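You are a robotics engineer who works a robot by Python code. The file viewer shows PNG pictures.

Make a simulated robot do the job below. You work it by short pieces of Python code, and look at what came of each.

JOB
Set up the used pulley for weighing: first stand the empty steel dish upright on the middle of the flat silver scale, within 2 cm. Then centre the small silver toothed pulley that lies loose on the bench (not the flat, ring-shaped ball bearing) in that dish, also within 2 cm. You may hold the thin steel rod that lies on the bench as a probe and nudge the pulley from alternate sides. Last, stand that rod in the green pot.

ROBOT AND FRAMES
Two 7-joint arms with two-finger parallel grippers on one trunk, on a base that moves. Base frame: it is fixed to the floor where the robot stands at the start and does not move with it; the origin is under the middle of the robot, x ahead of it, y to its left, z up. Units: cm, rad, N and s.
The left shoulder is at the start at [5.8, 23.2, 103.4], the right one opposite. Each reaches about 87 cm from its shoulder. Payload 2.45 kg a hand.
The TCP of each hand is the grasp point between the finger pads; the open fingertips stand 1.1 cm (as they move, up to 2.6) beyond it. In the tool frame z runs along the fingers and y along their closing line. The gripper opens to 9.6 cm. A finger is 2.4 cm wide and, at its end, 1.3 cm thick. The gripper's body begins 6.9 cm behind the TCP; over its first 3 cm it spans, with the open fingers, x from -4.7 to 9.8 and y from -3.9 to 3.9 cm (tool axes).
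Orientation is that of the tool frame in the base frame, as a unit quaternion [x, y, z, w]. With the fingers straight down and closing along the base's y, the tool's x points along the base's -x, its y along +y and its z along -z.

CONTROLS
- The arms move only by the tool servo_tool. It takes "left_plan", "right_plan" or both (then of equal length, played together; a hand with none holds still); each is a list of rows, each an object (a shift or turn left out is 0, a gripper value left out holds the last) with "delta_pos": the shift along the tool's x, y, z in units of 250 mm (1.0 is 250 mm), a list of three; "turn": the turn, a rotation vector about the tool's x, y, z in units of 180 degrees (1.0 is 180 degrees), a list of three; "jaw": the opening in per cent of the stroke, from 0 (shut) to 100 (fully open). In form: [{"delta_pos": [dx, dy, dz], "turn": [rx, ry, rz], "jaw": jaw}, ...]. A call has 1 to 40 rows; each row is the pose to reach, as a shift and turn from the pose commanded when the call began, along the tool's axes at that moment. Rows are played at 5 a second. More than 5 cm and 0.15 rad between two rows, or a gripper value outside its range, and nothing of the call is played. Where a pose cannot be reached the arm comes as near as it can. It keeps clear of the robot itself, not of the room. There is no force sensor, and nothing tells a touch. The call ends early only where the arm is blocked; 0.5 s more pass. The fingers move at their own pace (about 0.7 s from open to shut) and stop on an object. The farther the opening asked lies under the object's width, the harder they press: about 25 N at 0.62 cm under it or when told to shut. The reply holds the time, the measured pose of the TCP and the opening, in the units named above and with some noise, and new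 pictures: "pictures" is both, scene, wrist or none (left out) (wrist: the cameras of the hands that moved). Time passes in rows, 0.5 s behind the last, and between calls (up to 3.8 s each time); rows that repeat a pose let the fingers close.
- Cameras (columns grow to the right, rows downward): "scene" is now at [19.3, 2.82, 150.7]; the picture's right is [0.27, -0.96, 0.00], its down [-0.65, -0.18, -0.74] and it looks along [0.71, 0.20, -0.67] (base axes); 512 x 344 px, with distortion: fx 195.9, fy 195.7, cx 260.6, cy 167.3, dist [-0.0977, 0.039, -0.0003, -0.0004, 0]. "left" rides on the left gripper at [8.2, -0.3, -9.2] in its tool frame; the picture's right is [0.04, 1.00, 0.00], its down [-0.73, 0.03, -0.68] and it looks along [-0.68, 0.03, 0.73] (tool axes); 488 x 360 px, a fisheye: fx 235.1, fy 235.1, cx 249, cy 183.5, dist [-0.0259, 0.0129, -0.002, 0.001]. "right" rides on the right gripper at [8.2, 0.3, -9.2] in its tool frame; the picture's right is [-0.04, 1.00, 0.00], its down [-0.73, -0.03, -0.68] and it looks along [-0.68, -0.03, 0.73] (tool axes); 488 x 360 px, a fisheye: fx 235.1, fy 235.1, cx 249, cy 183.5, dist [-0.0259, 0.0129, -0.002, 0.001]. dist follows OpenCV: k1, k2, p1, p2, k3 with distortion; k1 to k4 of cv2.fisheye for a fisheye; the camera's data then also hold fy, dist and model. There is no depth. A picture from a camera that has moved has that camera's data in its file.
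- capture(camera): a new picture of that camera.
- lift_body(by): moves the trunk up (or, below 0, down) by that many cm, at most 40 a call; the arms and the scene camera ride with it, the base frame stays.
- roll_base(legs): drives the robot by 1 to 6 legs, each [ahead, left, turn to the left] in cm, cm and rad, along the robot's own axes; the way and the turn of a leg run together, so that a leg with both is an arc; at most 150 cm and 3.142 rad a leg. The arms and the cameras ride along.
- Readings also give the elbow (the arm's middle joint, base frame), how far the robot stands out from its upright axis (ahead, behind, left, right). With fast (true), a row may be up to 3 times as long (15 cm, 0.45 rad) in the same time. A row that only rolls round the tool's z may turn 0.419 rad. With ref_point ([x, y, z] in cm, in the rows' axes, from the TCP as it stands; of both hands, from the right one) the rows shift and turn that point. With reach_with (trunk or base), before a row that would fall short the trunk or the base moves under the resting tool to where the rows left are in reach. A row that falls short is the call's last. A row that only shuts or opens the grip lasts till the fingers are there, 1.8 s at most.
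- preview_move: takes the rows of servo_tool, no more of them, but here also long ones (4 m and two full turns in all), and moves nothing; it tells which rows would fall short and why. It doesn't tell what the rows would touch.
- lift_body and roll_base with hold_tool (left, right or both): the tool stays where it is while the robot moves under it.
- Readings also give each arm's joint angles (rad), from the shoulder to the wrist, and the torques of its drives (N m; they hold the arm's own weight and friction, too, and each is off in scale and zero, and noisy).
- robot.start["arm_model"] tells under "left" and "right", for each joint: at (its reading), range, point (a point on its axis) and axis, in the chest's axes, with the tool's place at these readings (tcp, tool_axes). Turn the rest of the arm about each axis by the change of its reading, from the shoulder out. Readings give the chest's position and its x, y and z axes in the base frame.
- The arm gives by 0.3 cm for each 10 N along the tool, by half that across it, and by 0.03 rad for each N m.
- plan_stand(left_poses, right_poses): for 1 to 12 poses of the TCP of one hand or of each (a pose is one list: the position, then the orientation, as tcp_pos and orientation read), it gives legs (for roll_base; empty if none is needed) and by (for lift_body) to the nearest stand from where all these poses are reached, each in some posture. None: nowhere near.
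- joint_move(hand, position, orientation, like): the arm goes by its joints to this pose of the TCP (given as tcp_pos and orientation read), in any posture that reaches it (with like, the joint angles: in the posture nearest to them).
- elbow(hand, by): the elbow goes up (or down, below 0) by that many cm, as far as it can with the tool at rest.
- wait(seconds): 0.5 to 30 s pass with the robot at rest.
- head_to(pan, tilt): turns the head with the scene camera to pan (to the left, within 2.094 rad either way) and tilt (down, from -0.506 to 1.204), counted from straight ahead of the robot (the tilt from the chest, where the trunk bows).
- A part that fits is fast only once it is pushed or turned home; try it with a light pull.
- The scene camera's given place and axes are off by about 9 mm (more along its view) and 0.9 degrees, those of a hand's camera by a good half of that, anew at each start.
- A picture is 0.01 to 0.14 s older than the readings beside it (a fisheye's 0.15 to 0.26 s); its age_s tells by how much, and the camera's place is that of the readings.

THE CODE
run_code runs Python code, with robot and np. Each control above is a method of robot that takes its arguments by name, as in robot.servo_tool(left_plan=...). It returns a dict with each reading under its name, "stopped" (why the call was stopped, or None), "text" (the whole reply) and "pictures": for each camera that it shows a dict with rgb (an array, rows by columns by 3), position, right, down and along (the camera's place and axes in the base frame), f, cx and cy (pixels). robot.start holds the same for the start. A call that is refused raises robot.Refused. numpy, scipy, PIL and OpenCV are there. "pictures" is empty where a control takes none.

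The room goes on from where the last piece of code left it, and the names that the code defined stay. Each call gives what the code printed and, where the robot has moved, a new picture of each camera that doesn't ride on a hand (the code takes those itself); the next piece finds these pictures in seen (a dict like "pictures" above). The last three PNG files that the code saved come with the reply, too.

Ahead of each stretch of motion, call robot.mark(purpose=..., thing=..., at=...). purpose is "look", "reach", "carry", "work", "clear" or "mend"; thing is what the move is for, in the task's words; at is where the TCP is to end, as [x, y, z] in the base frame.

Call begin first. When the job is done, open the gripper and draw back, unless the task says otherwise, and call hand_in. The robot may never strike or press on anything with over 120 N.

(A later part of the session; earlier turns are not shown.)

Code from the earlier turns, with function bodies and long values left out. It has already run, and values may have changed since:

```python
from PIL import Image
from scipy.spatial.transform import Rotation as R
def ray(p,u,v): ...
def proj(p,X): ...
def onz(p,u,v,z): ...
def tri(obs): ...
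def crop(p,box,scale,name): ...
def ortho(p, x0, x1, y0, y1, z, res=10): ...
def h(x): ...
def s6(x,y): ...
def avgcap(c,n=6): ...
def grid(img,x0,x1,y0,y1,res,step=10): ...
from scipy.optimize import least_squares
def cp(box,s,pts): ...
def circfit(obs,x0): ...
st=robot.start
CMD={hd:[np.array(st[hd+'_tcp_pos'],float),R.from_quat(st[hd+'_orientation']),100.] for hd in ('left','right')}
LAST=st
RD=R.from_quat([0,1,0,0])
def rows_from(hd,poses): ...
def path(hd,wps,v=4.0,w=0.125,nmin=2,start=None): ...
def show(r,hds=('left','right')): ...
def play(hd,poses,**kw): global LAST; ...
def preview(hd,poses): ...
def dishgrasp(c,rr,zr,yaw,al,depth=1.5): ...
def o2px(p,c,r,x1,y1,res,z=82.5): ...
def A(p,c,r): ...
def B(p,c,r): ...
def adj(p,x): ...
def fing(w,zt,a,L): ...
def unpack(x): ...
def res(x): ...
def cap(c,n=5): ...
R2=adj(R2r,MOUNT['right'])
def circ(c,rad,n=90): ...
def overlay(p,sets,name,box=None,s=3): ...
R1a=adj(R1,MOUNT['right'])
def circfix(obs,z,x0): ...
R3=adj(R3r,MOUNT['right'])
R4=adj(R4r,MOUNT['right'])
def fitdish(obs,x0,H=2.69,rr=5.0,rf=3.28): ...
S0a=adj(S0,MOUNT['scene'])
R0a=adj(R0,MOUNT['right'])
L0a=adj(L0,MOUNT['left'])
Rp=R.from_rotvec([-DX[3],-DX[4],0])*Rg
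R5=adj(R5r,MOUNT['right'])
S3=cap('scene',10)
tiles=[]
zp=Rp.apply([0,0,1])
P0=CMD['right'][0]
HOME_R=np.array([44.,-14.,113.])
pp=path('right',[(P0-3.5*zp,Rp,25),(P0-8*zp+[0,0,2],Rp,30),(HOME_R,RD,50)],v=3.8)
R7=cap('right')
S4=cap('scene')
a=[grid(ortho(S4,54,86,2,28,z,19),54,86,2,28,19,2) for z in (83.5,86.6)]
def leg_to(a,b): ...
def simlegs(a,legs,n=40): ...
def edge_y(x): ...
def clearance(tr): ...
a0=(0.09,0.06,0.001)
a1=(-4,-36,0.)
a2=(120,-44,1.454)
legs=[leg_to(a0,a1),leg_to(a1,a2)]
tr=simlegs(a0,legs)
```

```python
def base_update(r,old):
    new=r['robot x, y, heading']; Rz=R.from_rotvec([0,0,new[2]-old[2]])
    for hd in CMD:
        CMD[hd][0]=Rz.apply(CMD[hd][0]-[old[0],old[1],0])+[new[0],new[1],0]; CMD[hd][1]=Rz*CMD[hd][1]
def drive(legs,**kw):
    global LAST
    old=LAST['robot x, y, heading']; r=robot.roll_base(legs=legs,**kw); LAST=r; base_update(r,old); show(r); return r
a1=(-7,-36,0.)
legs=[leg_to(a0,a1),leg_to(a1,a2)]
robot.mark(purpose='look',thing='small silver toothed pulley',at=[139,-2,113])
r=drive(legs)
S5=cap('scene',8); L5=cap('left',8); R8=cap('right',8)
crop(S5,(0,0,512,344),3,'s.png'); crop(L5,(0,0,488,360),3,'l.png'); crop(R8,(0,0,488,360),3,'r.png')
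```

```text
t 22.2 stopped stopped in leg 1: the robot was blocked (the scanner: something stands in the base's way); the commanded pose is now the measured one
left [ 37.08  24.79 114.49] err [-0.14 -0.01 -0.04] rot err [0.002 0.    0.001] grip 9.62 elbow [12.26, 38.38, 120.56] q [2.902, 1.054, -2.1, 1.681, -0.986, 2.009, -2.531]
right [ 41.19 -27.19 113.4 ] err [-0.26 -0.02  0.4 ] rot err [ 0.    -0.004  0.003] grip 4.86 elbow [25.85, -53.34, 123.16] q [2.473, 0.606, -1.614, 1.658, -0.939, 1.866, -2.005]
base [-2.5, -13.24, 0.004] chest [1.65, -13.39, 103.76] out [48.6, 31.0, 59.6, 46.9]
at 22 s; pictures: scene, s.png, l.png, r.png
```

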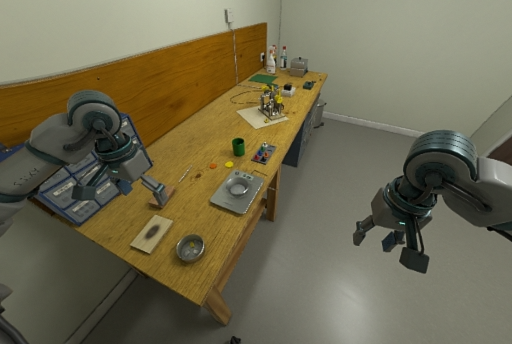

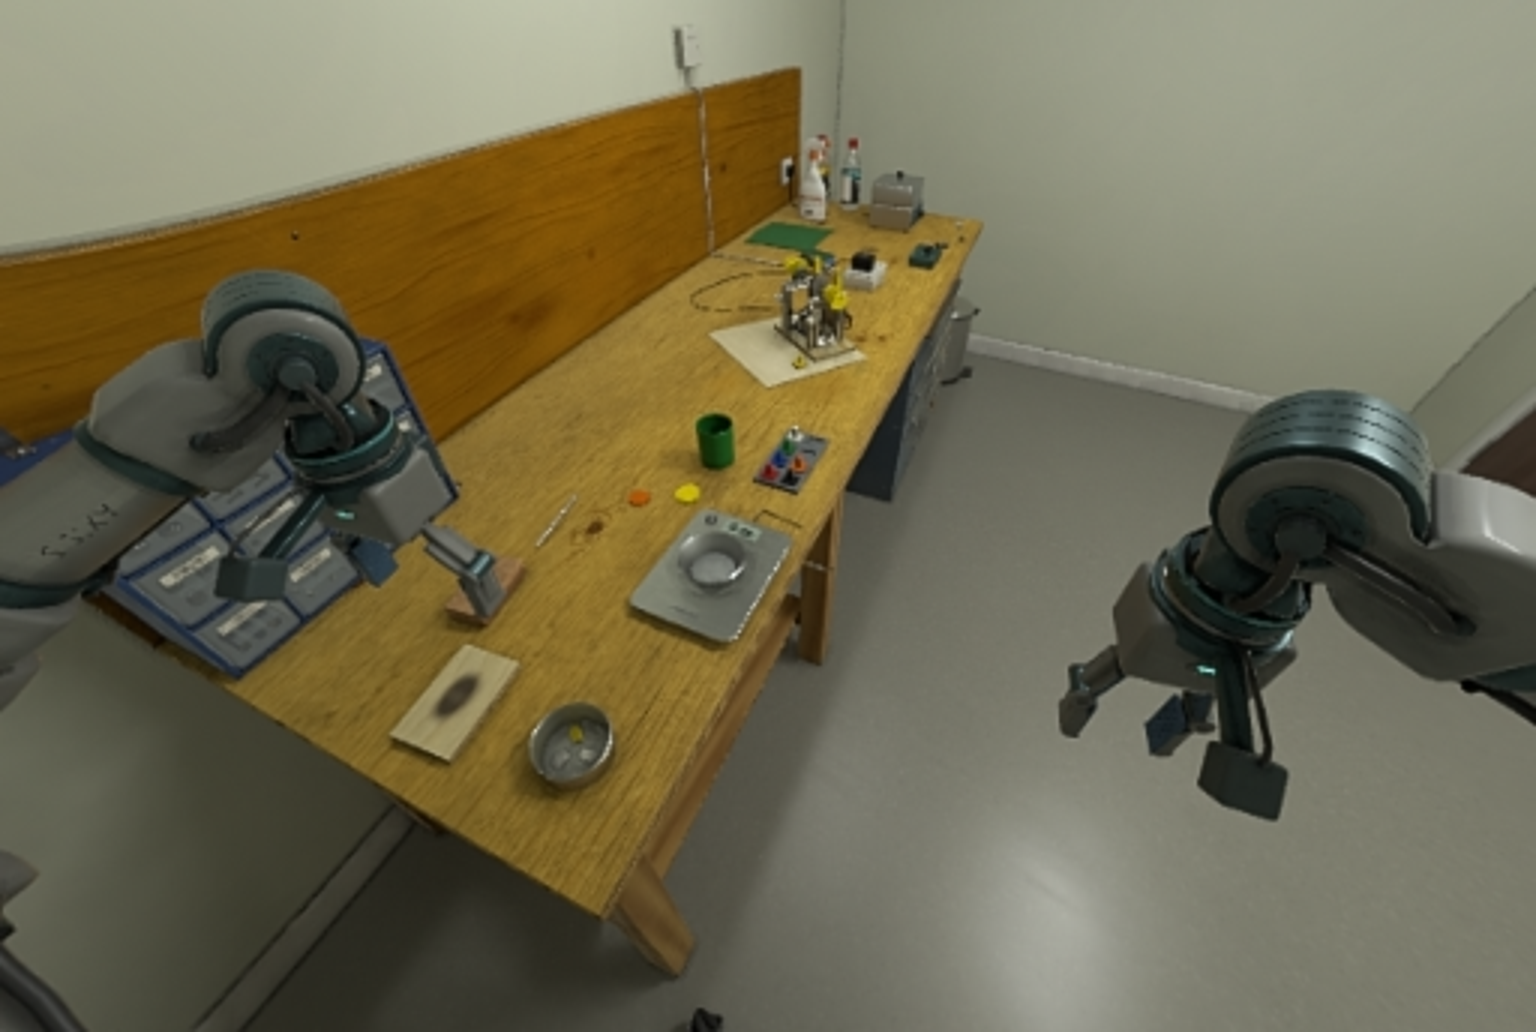

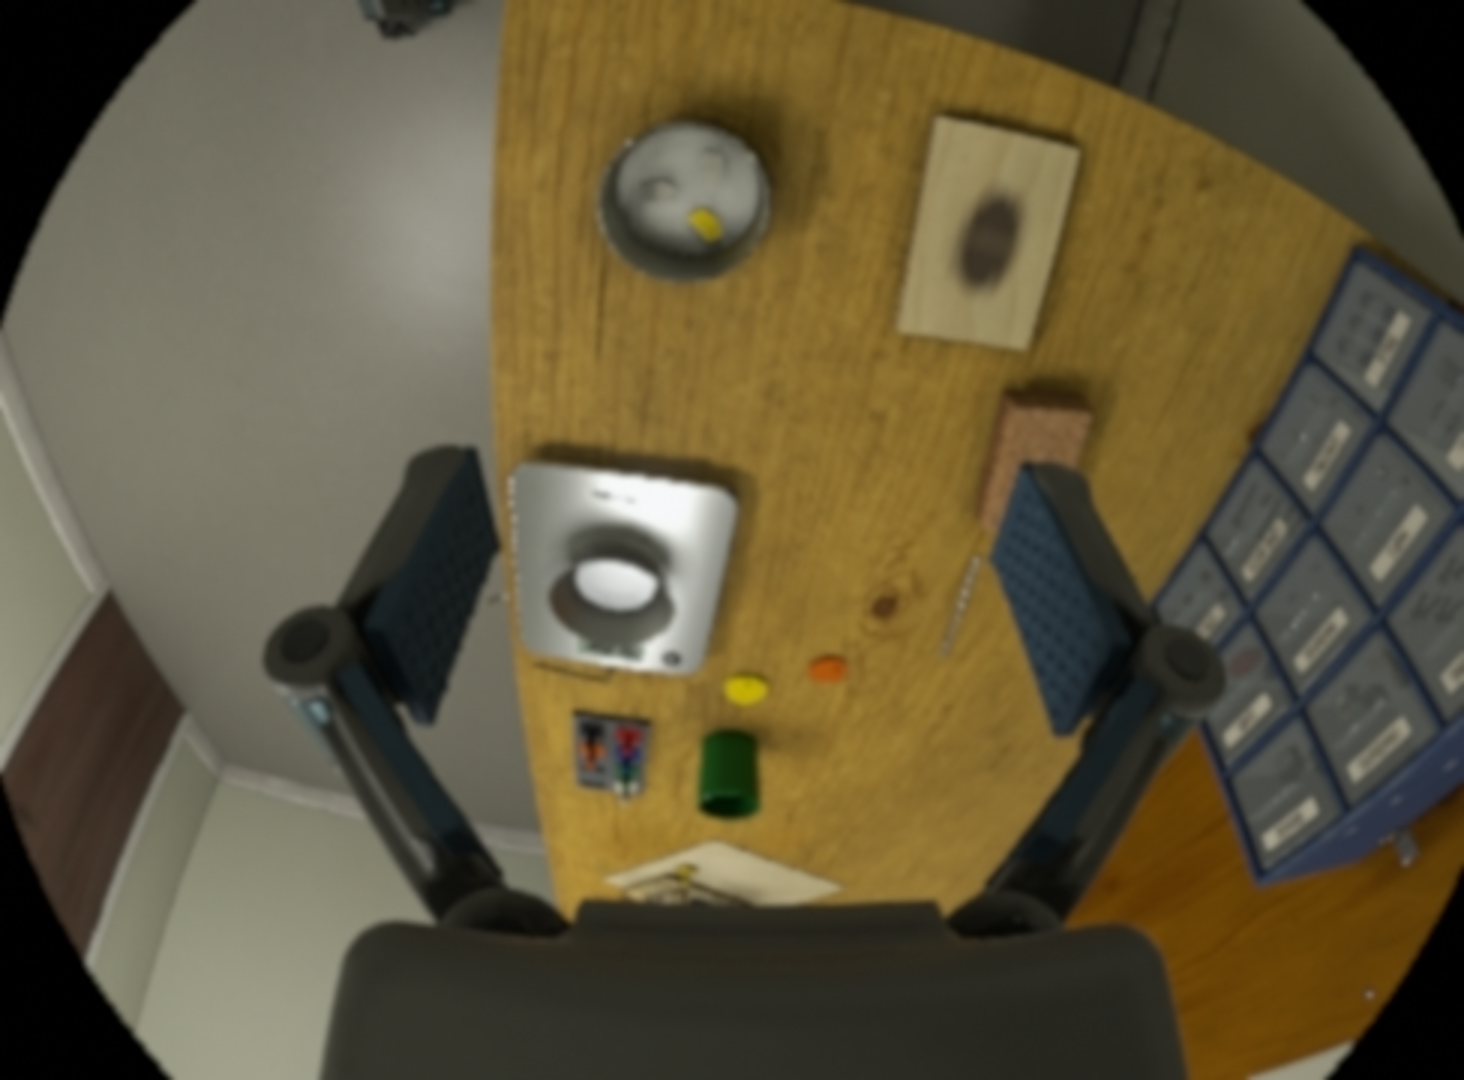

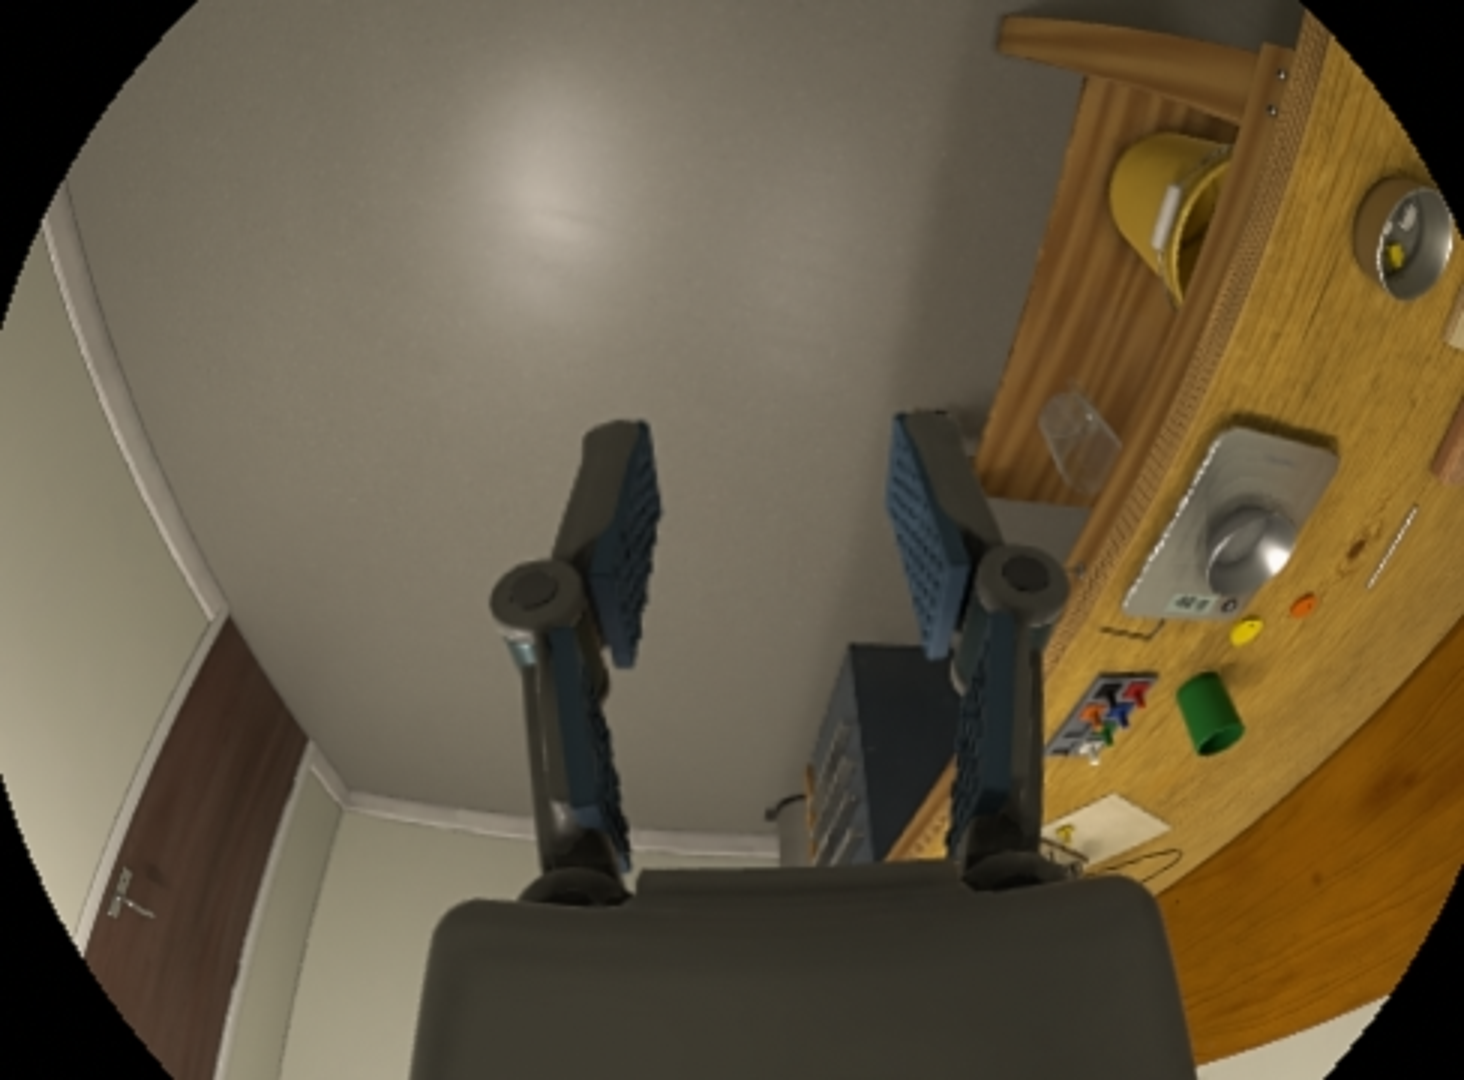

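```python
print(r['text'])
print('thing on cabinet',tri([(L0a,h(893),h(573)),(L5,1405/3,848/3)]))
crop(L5,(440,255,488,305),16,'a.png'); crop(S5,(0,125,40,165),16,'b.png')
robot.mark(purpose='look',thing='way for the base',at=r['right_tcp_pos'])
r=robot.head_to(pan=-1.9,tilt=1.1); LAST=r
S6=cap('scene',4); crop(S6,(0,0,512,344),3,'s.png')
```

```text
clock: 22.2
left_tcp_pos: [37.08, 24.79, 114.49]
left_orientation: [-0.002, 1.0, 0.0, -0.001]
left_grip_width: 9.62
left_joint angles: [2.902, 1.054, -2.1, 1.681, -0.986, 2.009, -2.531]
left_joint torques: [9.74, -8.08, 6.88, -2.32, 0.04, -0.01, 0.09]
left_elbow: [12.26, 38.38, 120.56]
right_tcp_pos: [41.19, -27.19, 113.4]
right_orientation: [-0.003, 1.0, 0.0, 0.002]
right_grip_width: 4.86
right_joint angles: [2.473, 0.606, -1.614, 1.658, -0.939, 1.866, -2.005]
right_joint torques: [17.36, -0.84, 7.71, -4.42, -0.01, -0.27, -0.21]
right_elbow: [25.85, -53.34, 123.16]
trunk travel left (down, up): [-20.6, 36.1]
robot x, y, heading: [-2.5, -13.24, 0.004]
stands out: [48.6, 31.0, 59.6, 46.9]
chest position: [1.65, -13.39, 103.76]
chest axes: [[0.9827, 0.0061, -0.1851], [-0.0064, 1.0, -0.0012], [0.1851, 0.0024, 0.9827]]
head pan, tilt: [0.272, 0.731]
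stopped in leg 1: the robot was blocked (the scanner: something stands in the base's way); the commanded pose is now the measured one
thing on cabinet (array([ 68.553,  80.566, 114.111]), [0.14, 0.14])
at 25 s; pictures: scene, a.png, b.png, s.png
```

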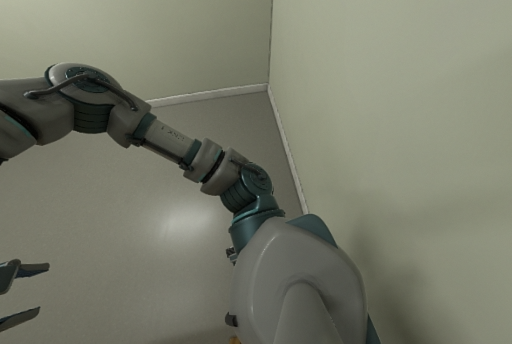

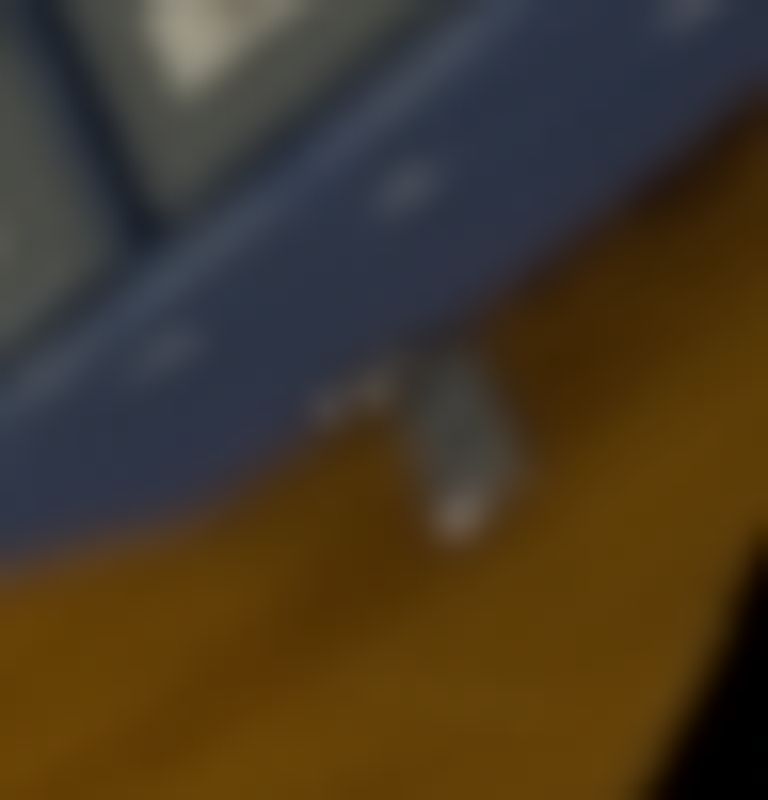

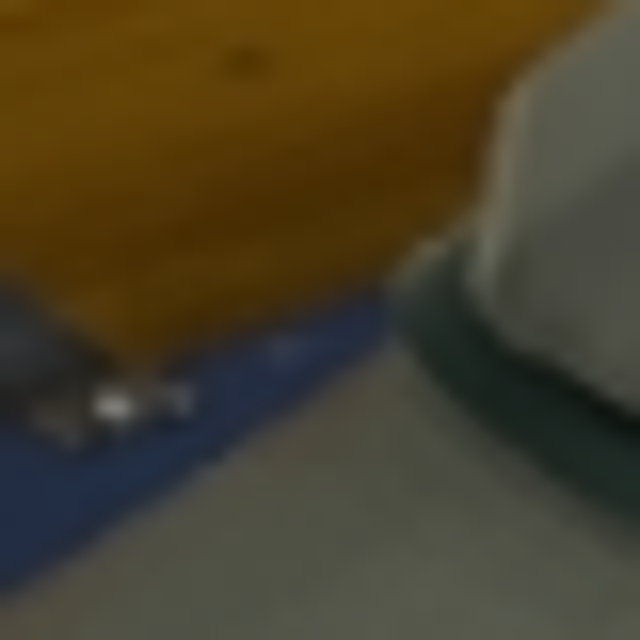

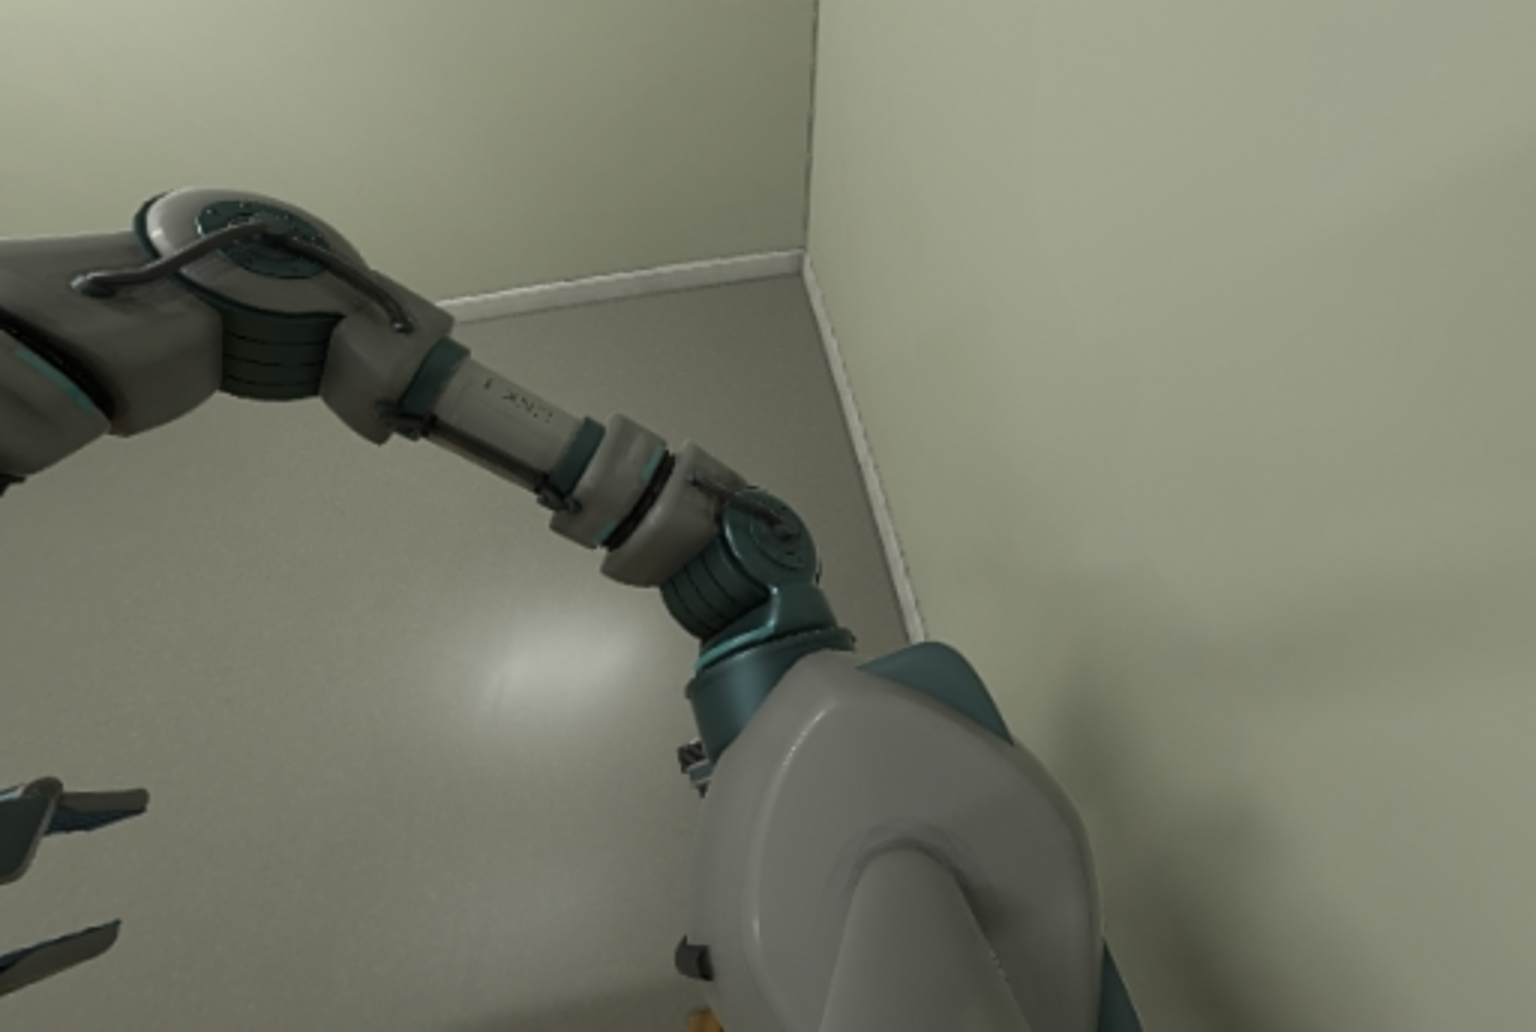

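```python
w1=onz(S6,801/3,275/3,0); w2=onz(S6,908/3,635/3,0); print(w1,w2,(w2[0]-w1[0])/(w2[1]-w1[1]))
print('leg',[onz(S5,u/3,v/3,0).round(1) for u,v in ((678,975),(695,942))], 'wheel',onz(S5,712/3,1012/3,8))
a0=tuple(r['robot x, y, heading'])
def wall_clear(tr):
    c=[]
    for x,y,t in tr:
        W=np.array([[x+np.cos(t)*a-np.sin(t)*b,y+np.sin(t)*a+np.cos(t)*b] for a in(-31,31) for b in(-28,28)])
        c.append((W[:,0]-(w2[0]+(W[:,1]-w2[1])*(w2[0]-w1[0])/(w2[1]-w1[1]))).min())
    return np.array(c)
for a1 in [(-0.5,-30,0.004),None]:
    legs=[leg_to(a0,a1),leg_to(a1,a2)] if a1 else [leg_to(a0,a2)]
    tr=simlegs(a0,legs,20); print(legs); print(clearance(tr).round(0)); print(wall_clear(tr).round(0))
```

```text
[ -52.51  -171.842    0.   ] [-36.471 -43.512   0.   ] 0.12498208557790567
leg [array([28.4, 15.2,  0. ]), array([34.8, 14. ,  0. ])] wheel [24.368  5.41   8.   ]
[[1.9329441787945234, -16.767865898845454, 0.0], [88.0625011339203, -99.17212980506167, 1.4500000000000002]]
[ 5.  5.  4.  4.  4.  4.  4.  4.  4.  5.  5.  6.  6.  7.  7.  8.  9. 10. 11. 11. 12. 14. 17. 18. 20. 22. 23. 24. 24. 25. 25. 25. 24. 24. 23. 22. 20.
 19. 17. 15. 13.]
[ -4.  -4.  -4.  -4.  -4.  -3.  -3.  -3.  -3.  -3.  -2.  -2.  -2.  -2.  -2.  -1.  -1.  -1.  -1.  -1.  -0.   3.   7.  12.  17.  22.  28.  34.  40.
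  47.  54.  61.  68.  76.  83.  91.  99. 106. 114. 121. 128.]
[[77.48758006110441, -114.29512294725293, 1.4500000000000002]]
[ 5.  3.  2.  4.  7.  9. 12. 13. 15. 16. 17. 18. 19. 19. 19. 18. 18. 17. 16. 14. 13.]
[ -4.  -1.   2.   7.  11.  17.  22.  28.  35.  42.  49.  56.  64.  72.  80.  88.  96. 104. 112. 121. 128.]
at 25 s; pictures: none, as the robot has not moved
```

```python
a1=(-1.0,-27,0.004); a2=(130,-56,0.45)
legs=[leg_to(a0,a1),leg_to(a1,a2)]; tr=simlegs(a0,legs,20); print(legs); print(clearance(tr).round(0))
robot.mark(purpose='look',thing='small silver toothed pulley',at=[176,-49,113])
r=robot.head_to(pan=0.25,tilt=0.68); LAST=r
r=drive(legs)
S7=cap('scene',8); L7=cap('left',8); R9=cap('right',8)
crop(S7,(0,0,512,344),3,'s.png'); crop(L7,(0,0,488,360),3,'l.png'); crop(R9,(0,0,488,360),3,'r.png')
```

```text
[[1.4449481467892158, -13.765889904146785, 0.0], [122.12236600958414, -58.21963897161867, 0.4460000000000002]]
[ 5.  5.  4.  4.  4.  4.  4.  4.  4.  4.  4.  5.  5.  5.  6.  6.  7.  8.  8.  9.  9. 11. 12. 13. 14. 15. 16. 17. 17. 18. 18. 18. 18. 18. 18. 18. 17.
 17. 16. 15. 14.]
t 35.0 stopped None
left [150.31  -5.19 114.49] err [-0.09  0.11 -0.04] rot err [-0.002  0.     0.002] grip 9.62 elbow [121.93, -3.72, 120.97] q [2.902, 1.056, -2.1, 1.681, -0.986, 2.009, -2.532]
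right [176.33 -50.58 113.45] err [-0.27 -0.2   0.45] rot err [ 0.001 -0.004  0.002] grip 4.86 elbow [173.94, -80.73, 123.14] q [2.473, 0.606, -1.614, 1.658, -0.939, 1.866, -2.005]
base [130.93, -56.73, 0.449] chest [134.78, -54.91, 103.85] out [48.6, 30.8, 59.6, 46.9]
at 35 s; pictures: scene, s.png, l.png, r.png
```

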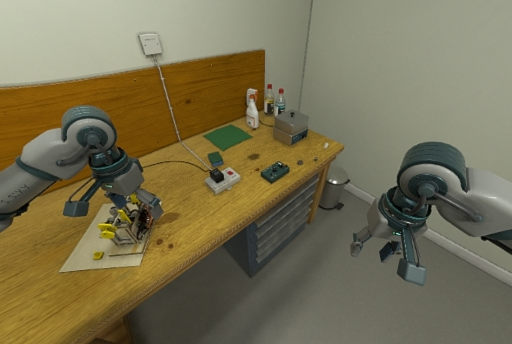

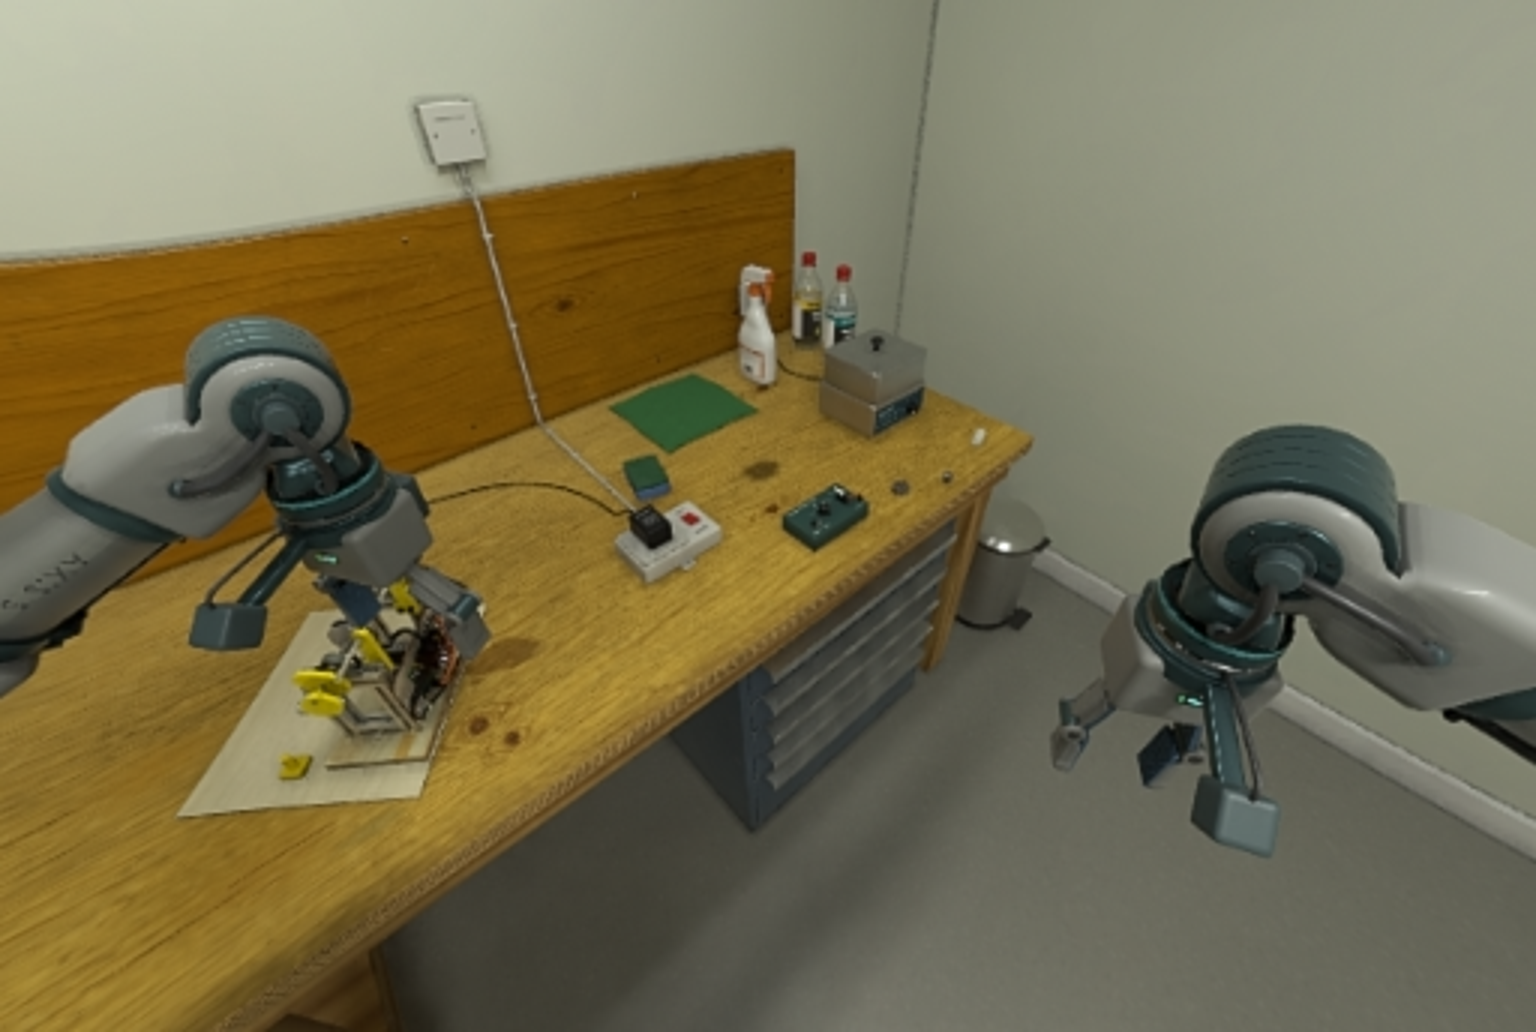

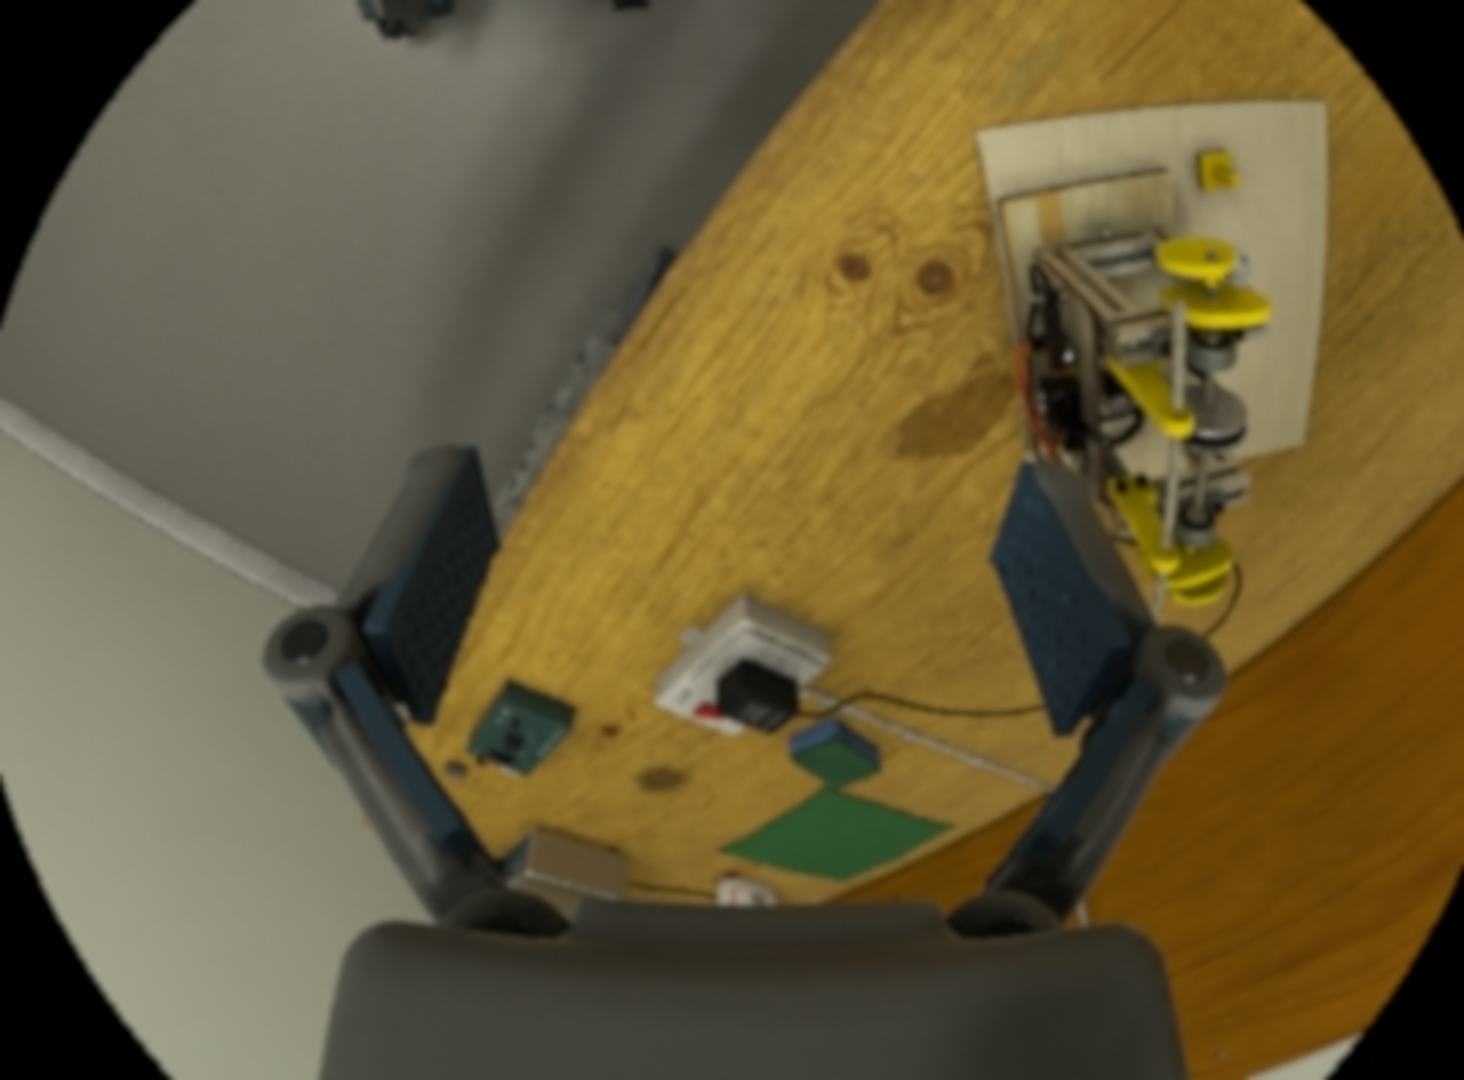

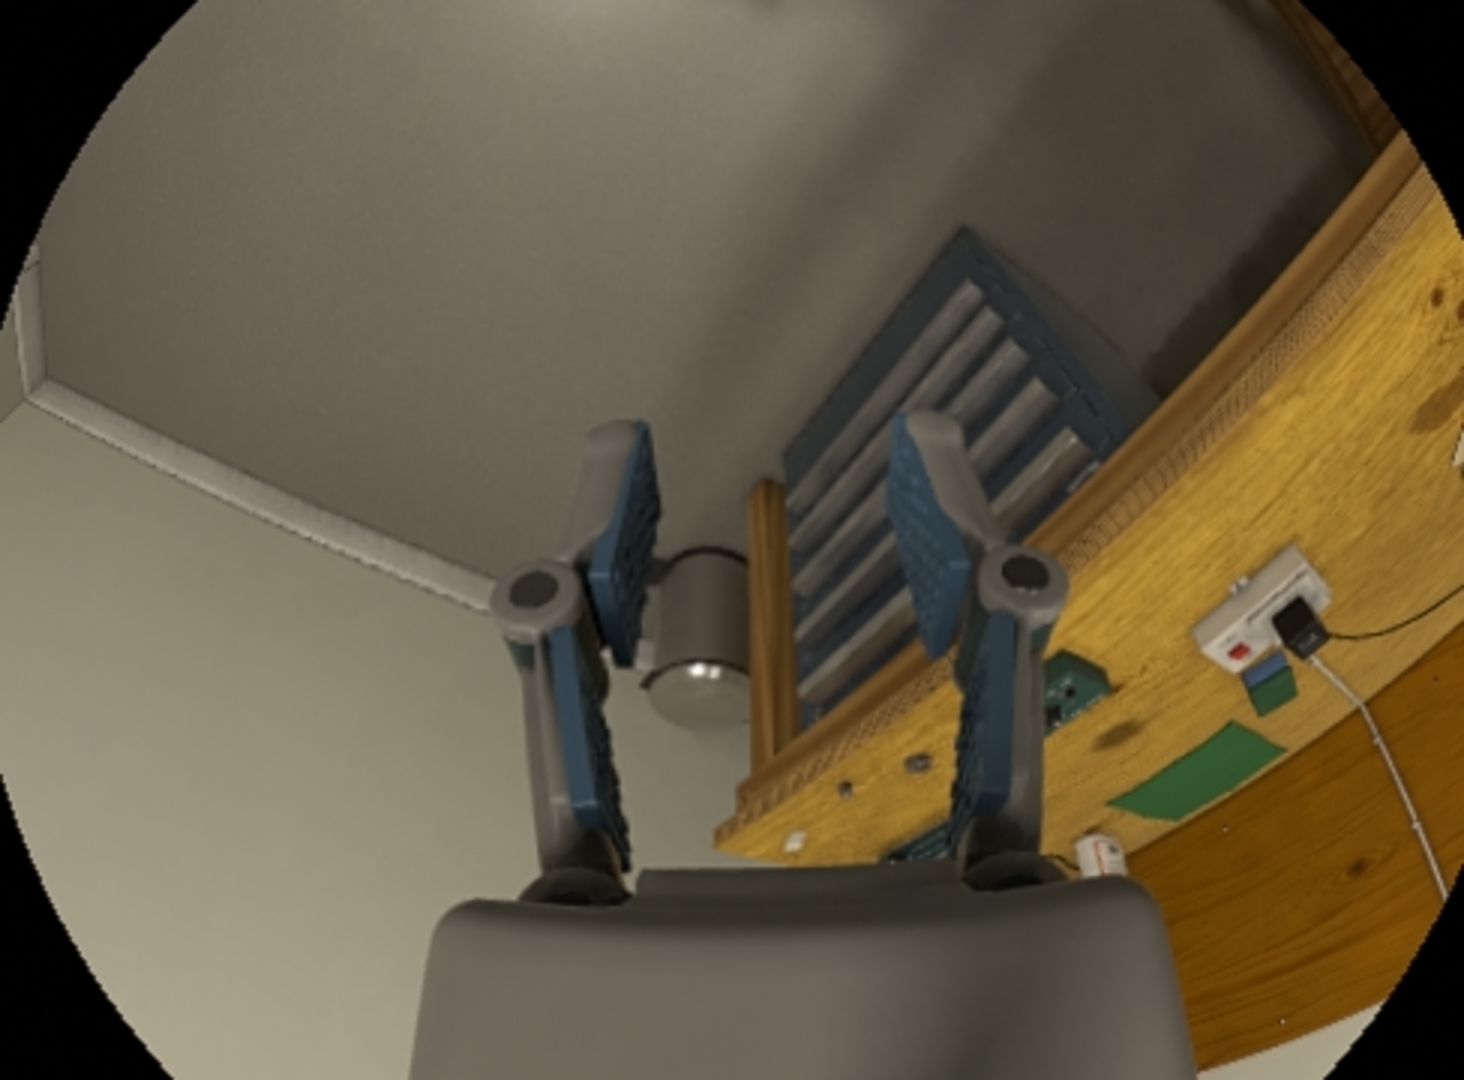

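```python
crop(R9,(255,240,320,290),16,'a.png'); crop(S7,(285,135,345,175),18,'b.png')
PU,e=tri([(S7,947/3-.33,477/3-.33),(R9,846/3-.33,789/3-.33)]); print(PU,e, onz(S7,947/3-.33,477/3-.33,82.6),onz(R9,846/3-.33,789/3-.33,82.6))
print('bearing',onz(R9,918/3-.33,763/3-.33,82.3),'white',onz(R9,795/3,841/3,82.3))
Image.fromarray(grid(ortho(S7,150,290,-40,50,81.75,8),150,290,-40,50,8)).save('o1.png')
print('wall',onz(R9,45/3,378/3,0),onz(R9,490/3,578/3,0),'leg',onz(R9,768/3,480/3,0),'bin',onz(R9,700/3,548/3,0),onz(S7,1020/3,628/3,0),'cab',onz(R9,965/3,227/3,0),onz(R9,783/3,455/3,0))
```

```text
[236.132 -12.019  82.156] [0.11, 0.11] [235.72  -12.249  82.6  ] [235.207 -12.511  82.6  ]
bearing [227.086  -7.252  82.3  ] white [253.023 -10.4    82.3  ]
wall [ 292.043 -219.526    0.   ] [310.072 -65.918   0.   ] leg [253.282 -12.596   0.   ] bin [278.202 -18.985   0.   ] [286.05  -29.128   0.   ] cab [185.251  -4.145   0.   ] [245.876 -12.459   0.   ]
at 35 s; pictures: a.png, b.png, o1.png
```

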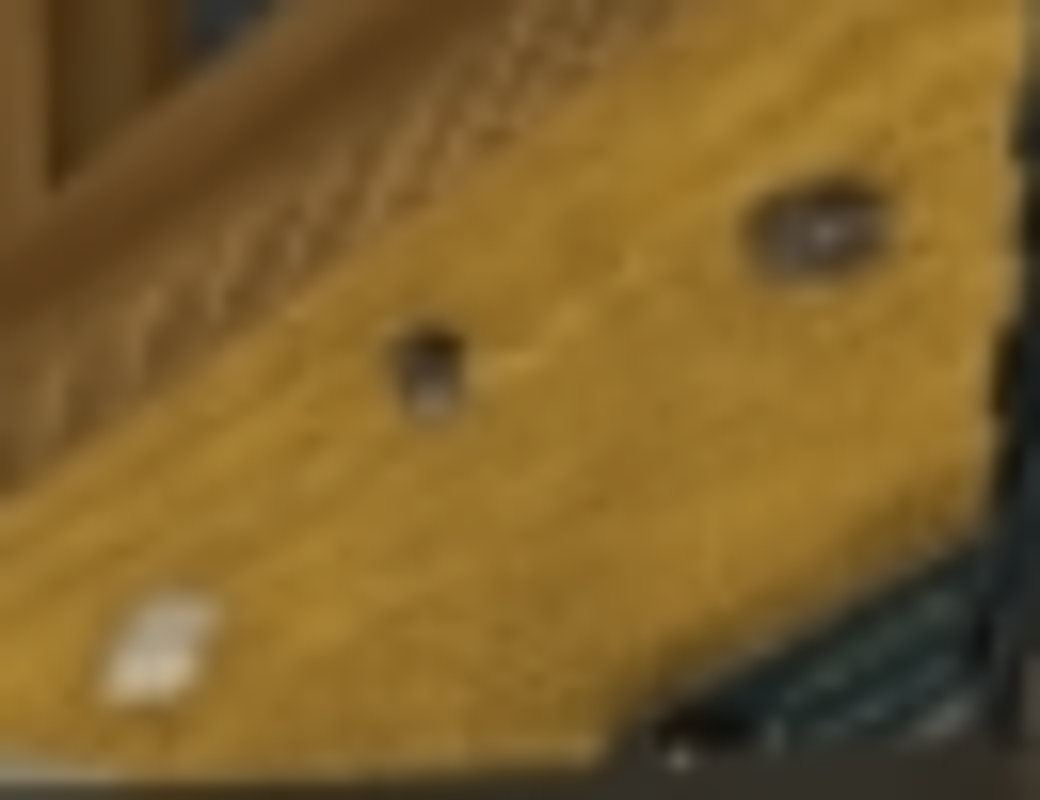

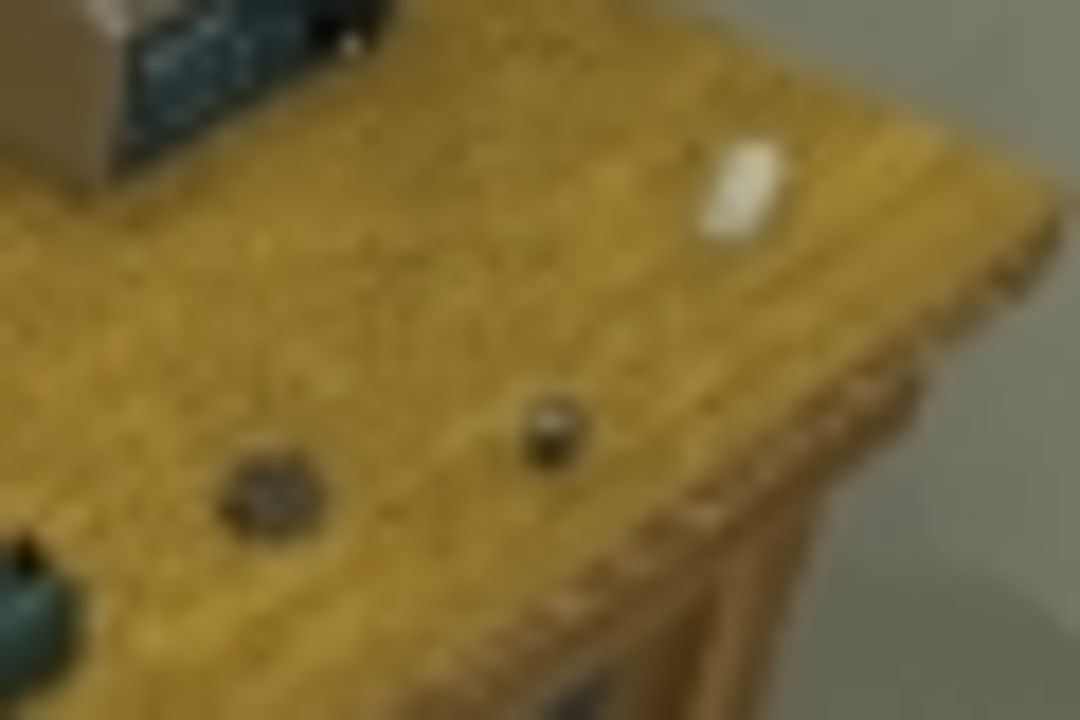

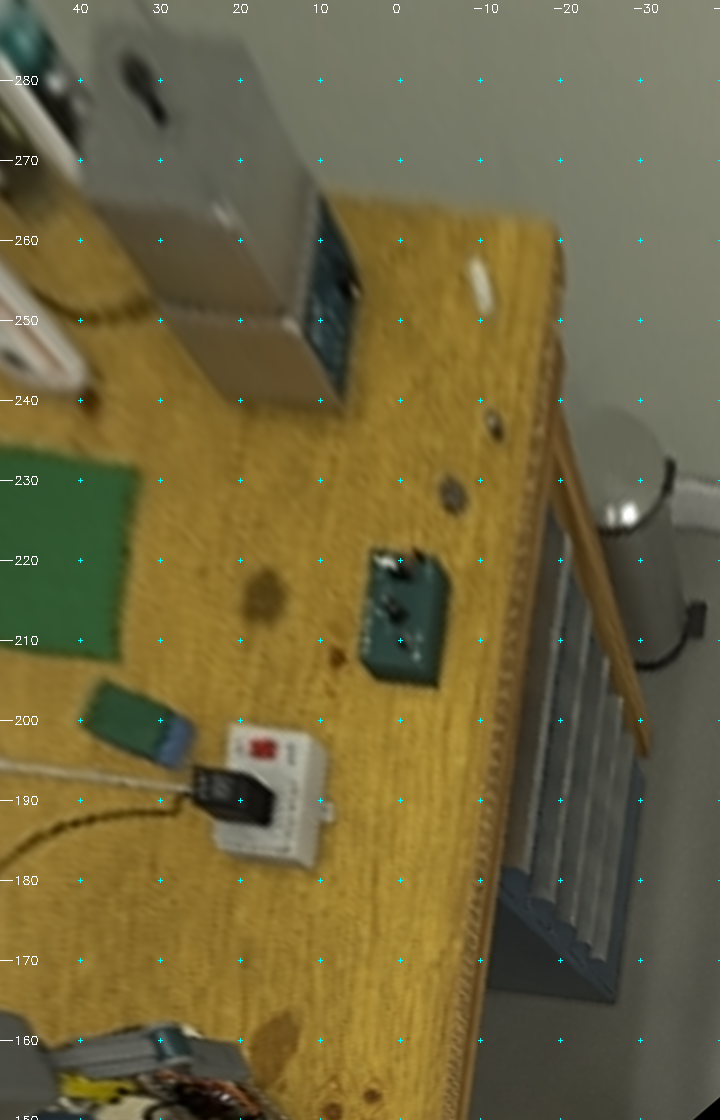

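```python
AM=st['arm_model']
def fk(hd,q):
    a=AM[hd]; Rm=np.eye(3); t=np.zeros(3); pts=[]
    for i in range(7):
        ax=np.array(a['axis'][i]); ax=ax/np.linalg.norm(ax); pt=np.array(a['point'][i])
        pts.append(Rm@pt+t)
        Ri=R.from_rotvec(ax*(q[i]-a['at'][i])).as_matrix(); t=Rm@(pt-Ri@pt)+t; Rm=Rm@Ri
    return Rm@np.array(a['tcp'])+t, Rm@np.array(a['tool_axes']).T, np.array(pts)
def chest(r): return np.array(r['chest position']),np.array(r['chest axes']).T
def ik(hd,p,Rr,ch,q0,wq=0.02):
    c,M=ch; pc=M.T@(np.array(p)-c); Rc=M.T@Rr.as_matrix(); rg=np.array(AM[hd]['range'])
    def f(q):
        P_,R_,_=fk(hd,q); return np.r_[P_-pc,30*R.from_matrix(Rc.T@R_).as_rotvec(),wq*(q-q0)]
    s=least_squares(f,np.clip(q0,rg[:,0]+.011,rg[:,1]-.011),bounds=(rg[:,0]+.01,rg[:,1]-.01),max_nfev=60)
    return s.x,np.linalg.norm(s.fun[:6])
c,M=chest(LAST); pf,Rf,pts=fk('right',LAST['right_joint angles']); print(M@pf+c,LAST['right_tcp_pos'])
print('seg',np.linalg.norm(pts[3]-pts[1]),np.linalg.norm(pts[5]-pts[3]),np.linalg.norm(pf-pts[5]))
bx,by,bh=LAST['robot x, y, heading']; Rb=R.from_rotvec([0,0,bh])
for dist in (68,72,76,80,84,88,95):
    p=Rb.apply([dist,-23,84.4])+[bx,by,0]
    o=robot.plan_stand(right_poses=[list(p)+list((Rb*R.from_rotvec([0,0,-np.pi/2])*RD).as_quat())])
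    print(dist,o['text'] if o and 'text' in o else o)
```

```text
[176.171 -51.003 113.667] [176.33, -50.58, 113.45]
seg 34.45241933930138 31.825841511757655 20.659305347563937
68 legs: [[7.5, 0.0, 0.0]]
by: -10.0
72 legs: [[15.0, 0.0, 0.0]]
by: 0.0
76 legs: [[15.0, 0.0, 0.0]]
by: -10.0
80 legs: [[22.5, 0.0, 0.0]]
by: 0.0
84 legs: [[30.0, 0.0, 0.0]]
by: 0.0
88 legs: [[30.0, 0.0, 0.0]]
by: 0.0
95 legs: [[37.5, 0.0, 0.0]]
by: 0.0
at 35 s; pictures: scene
```

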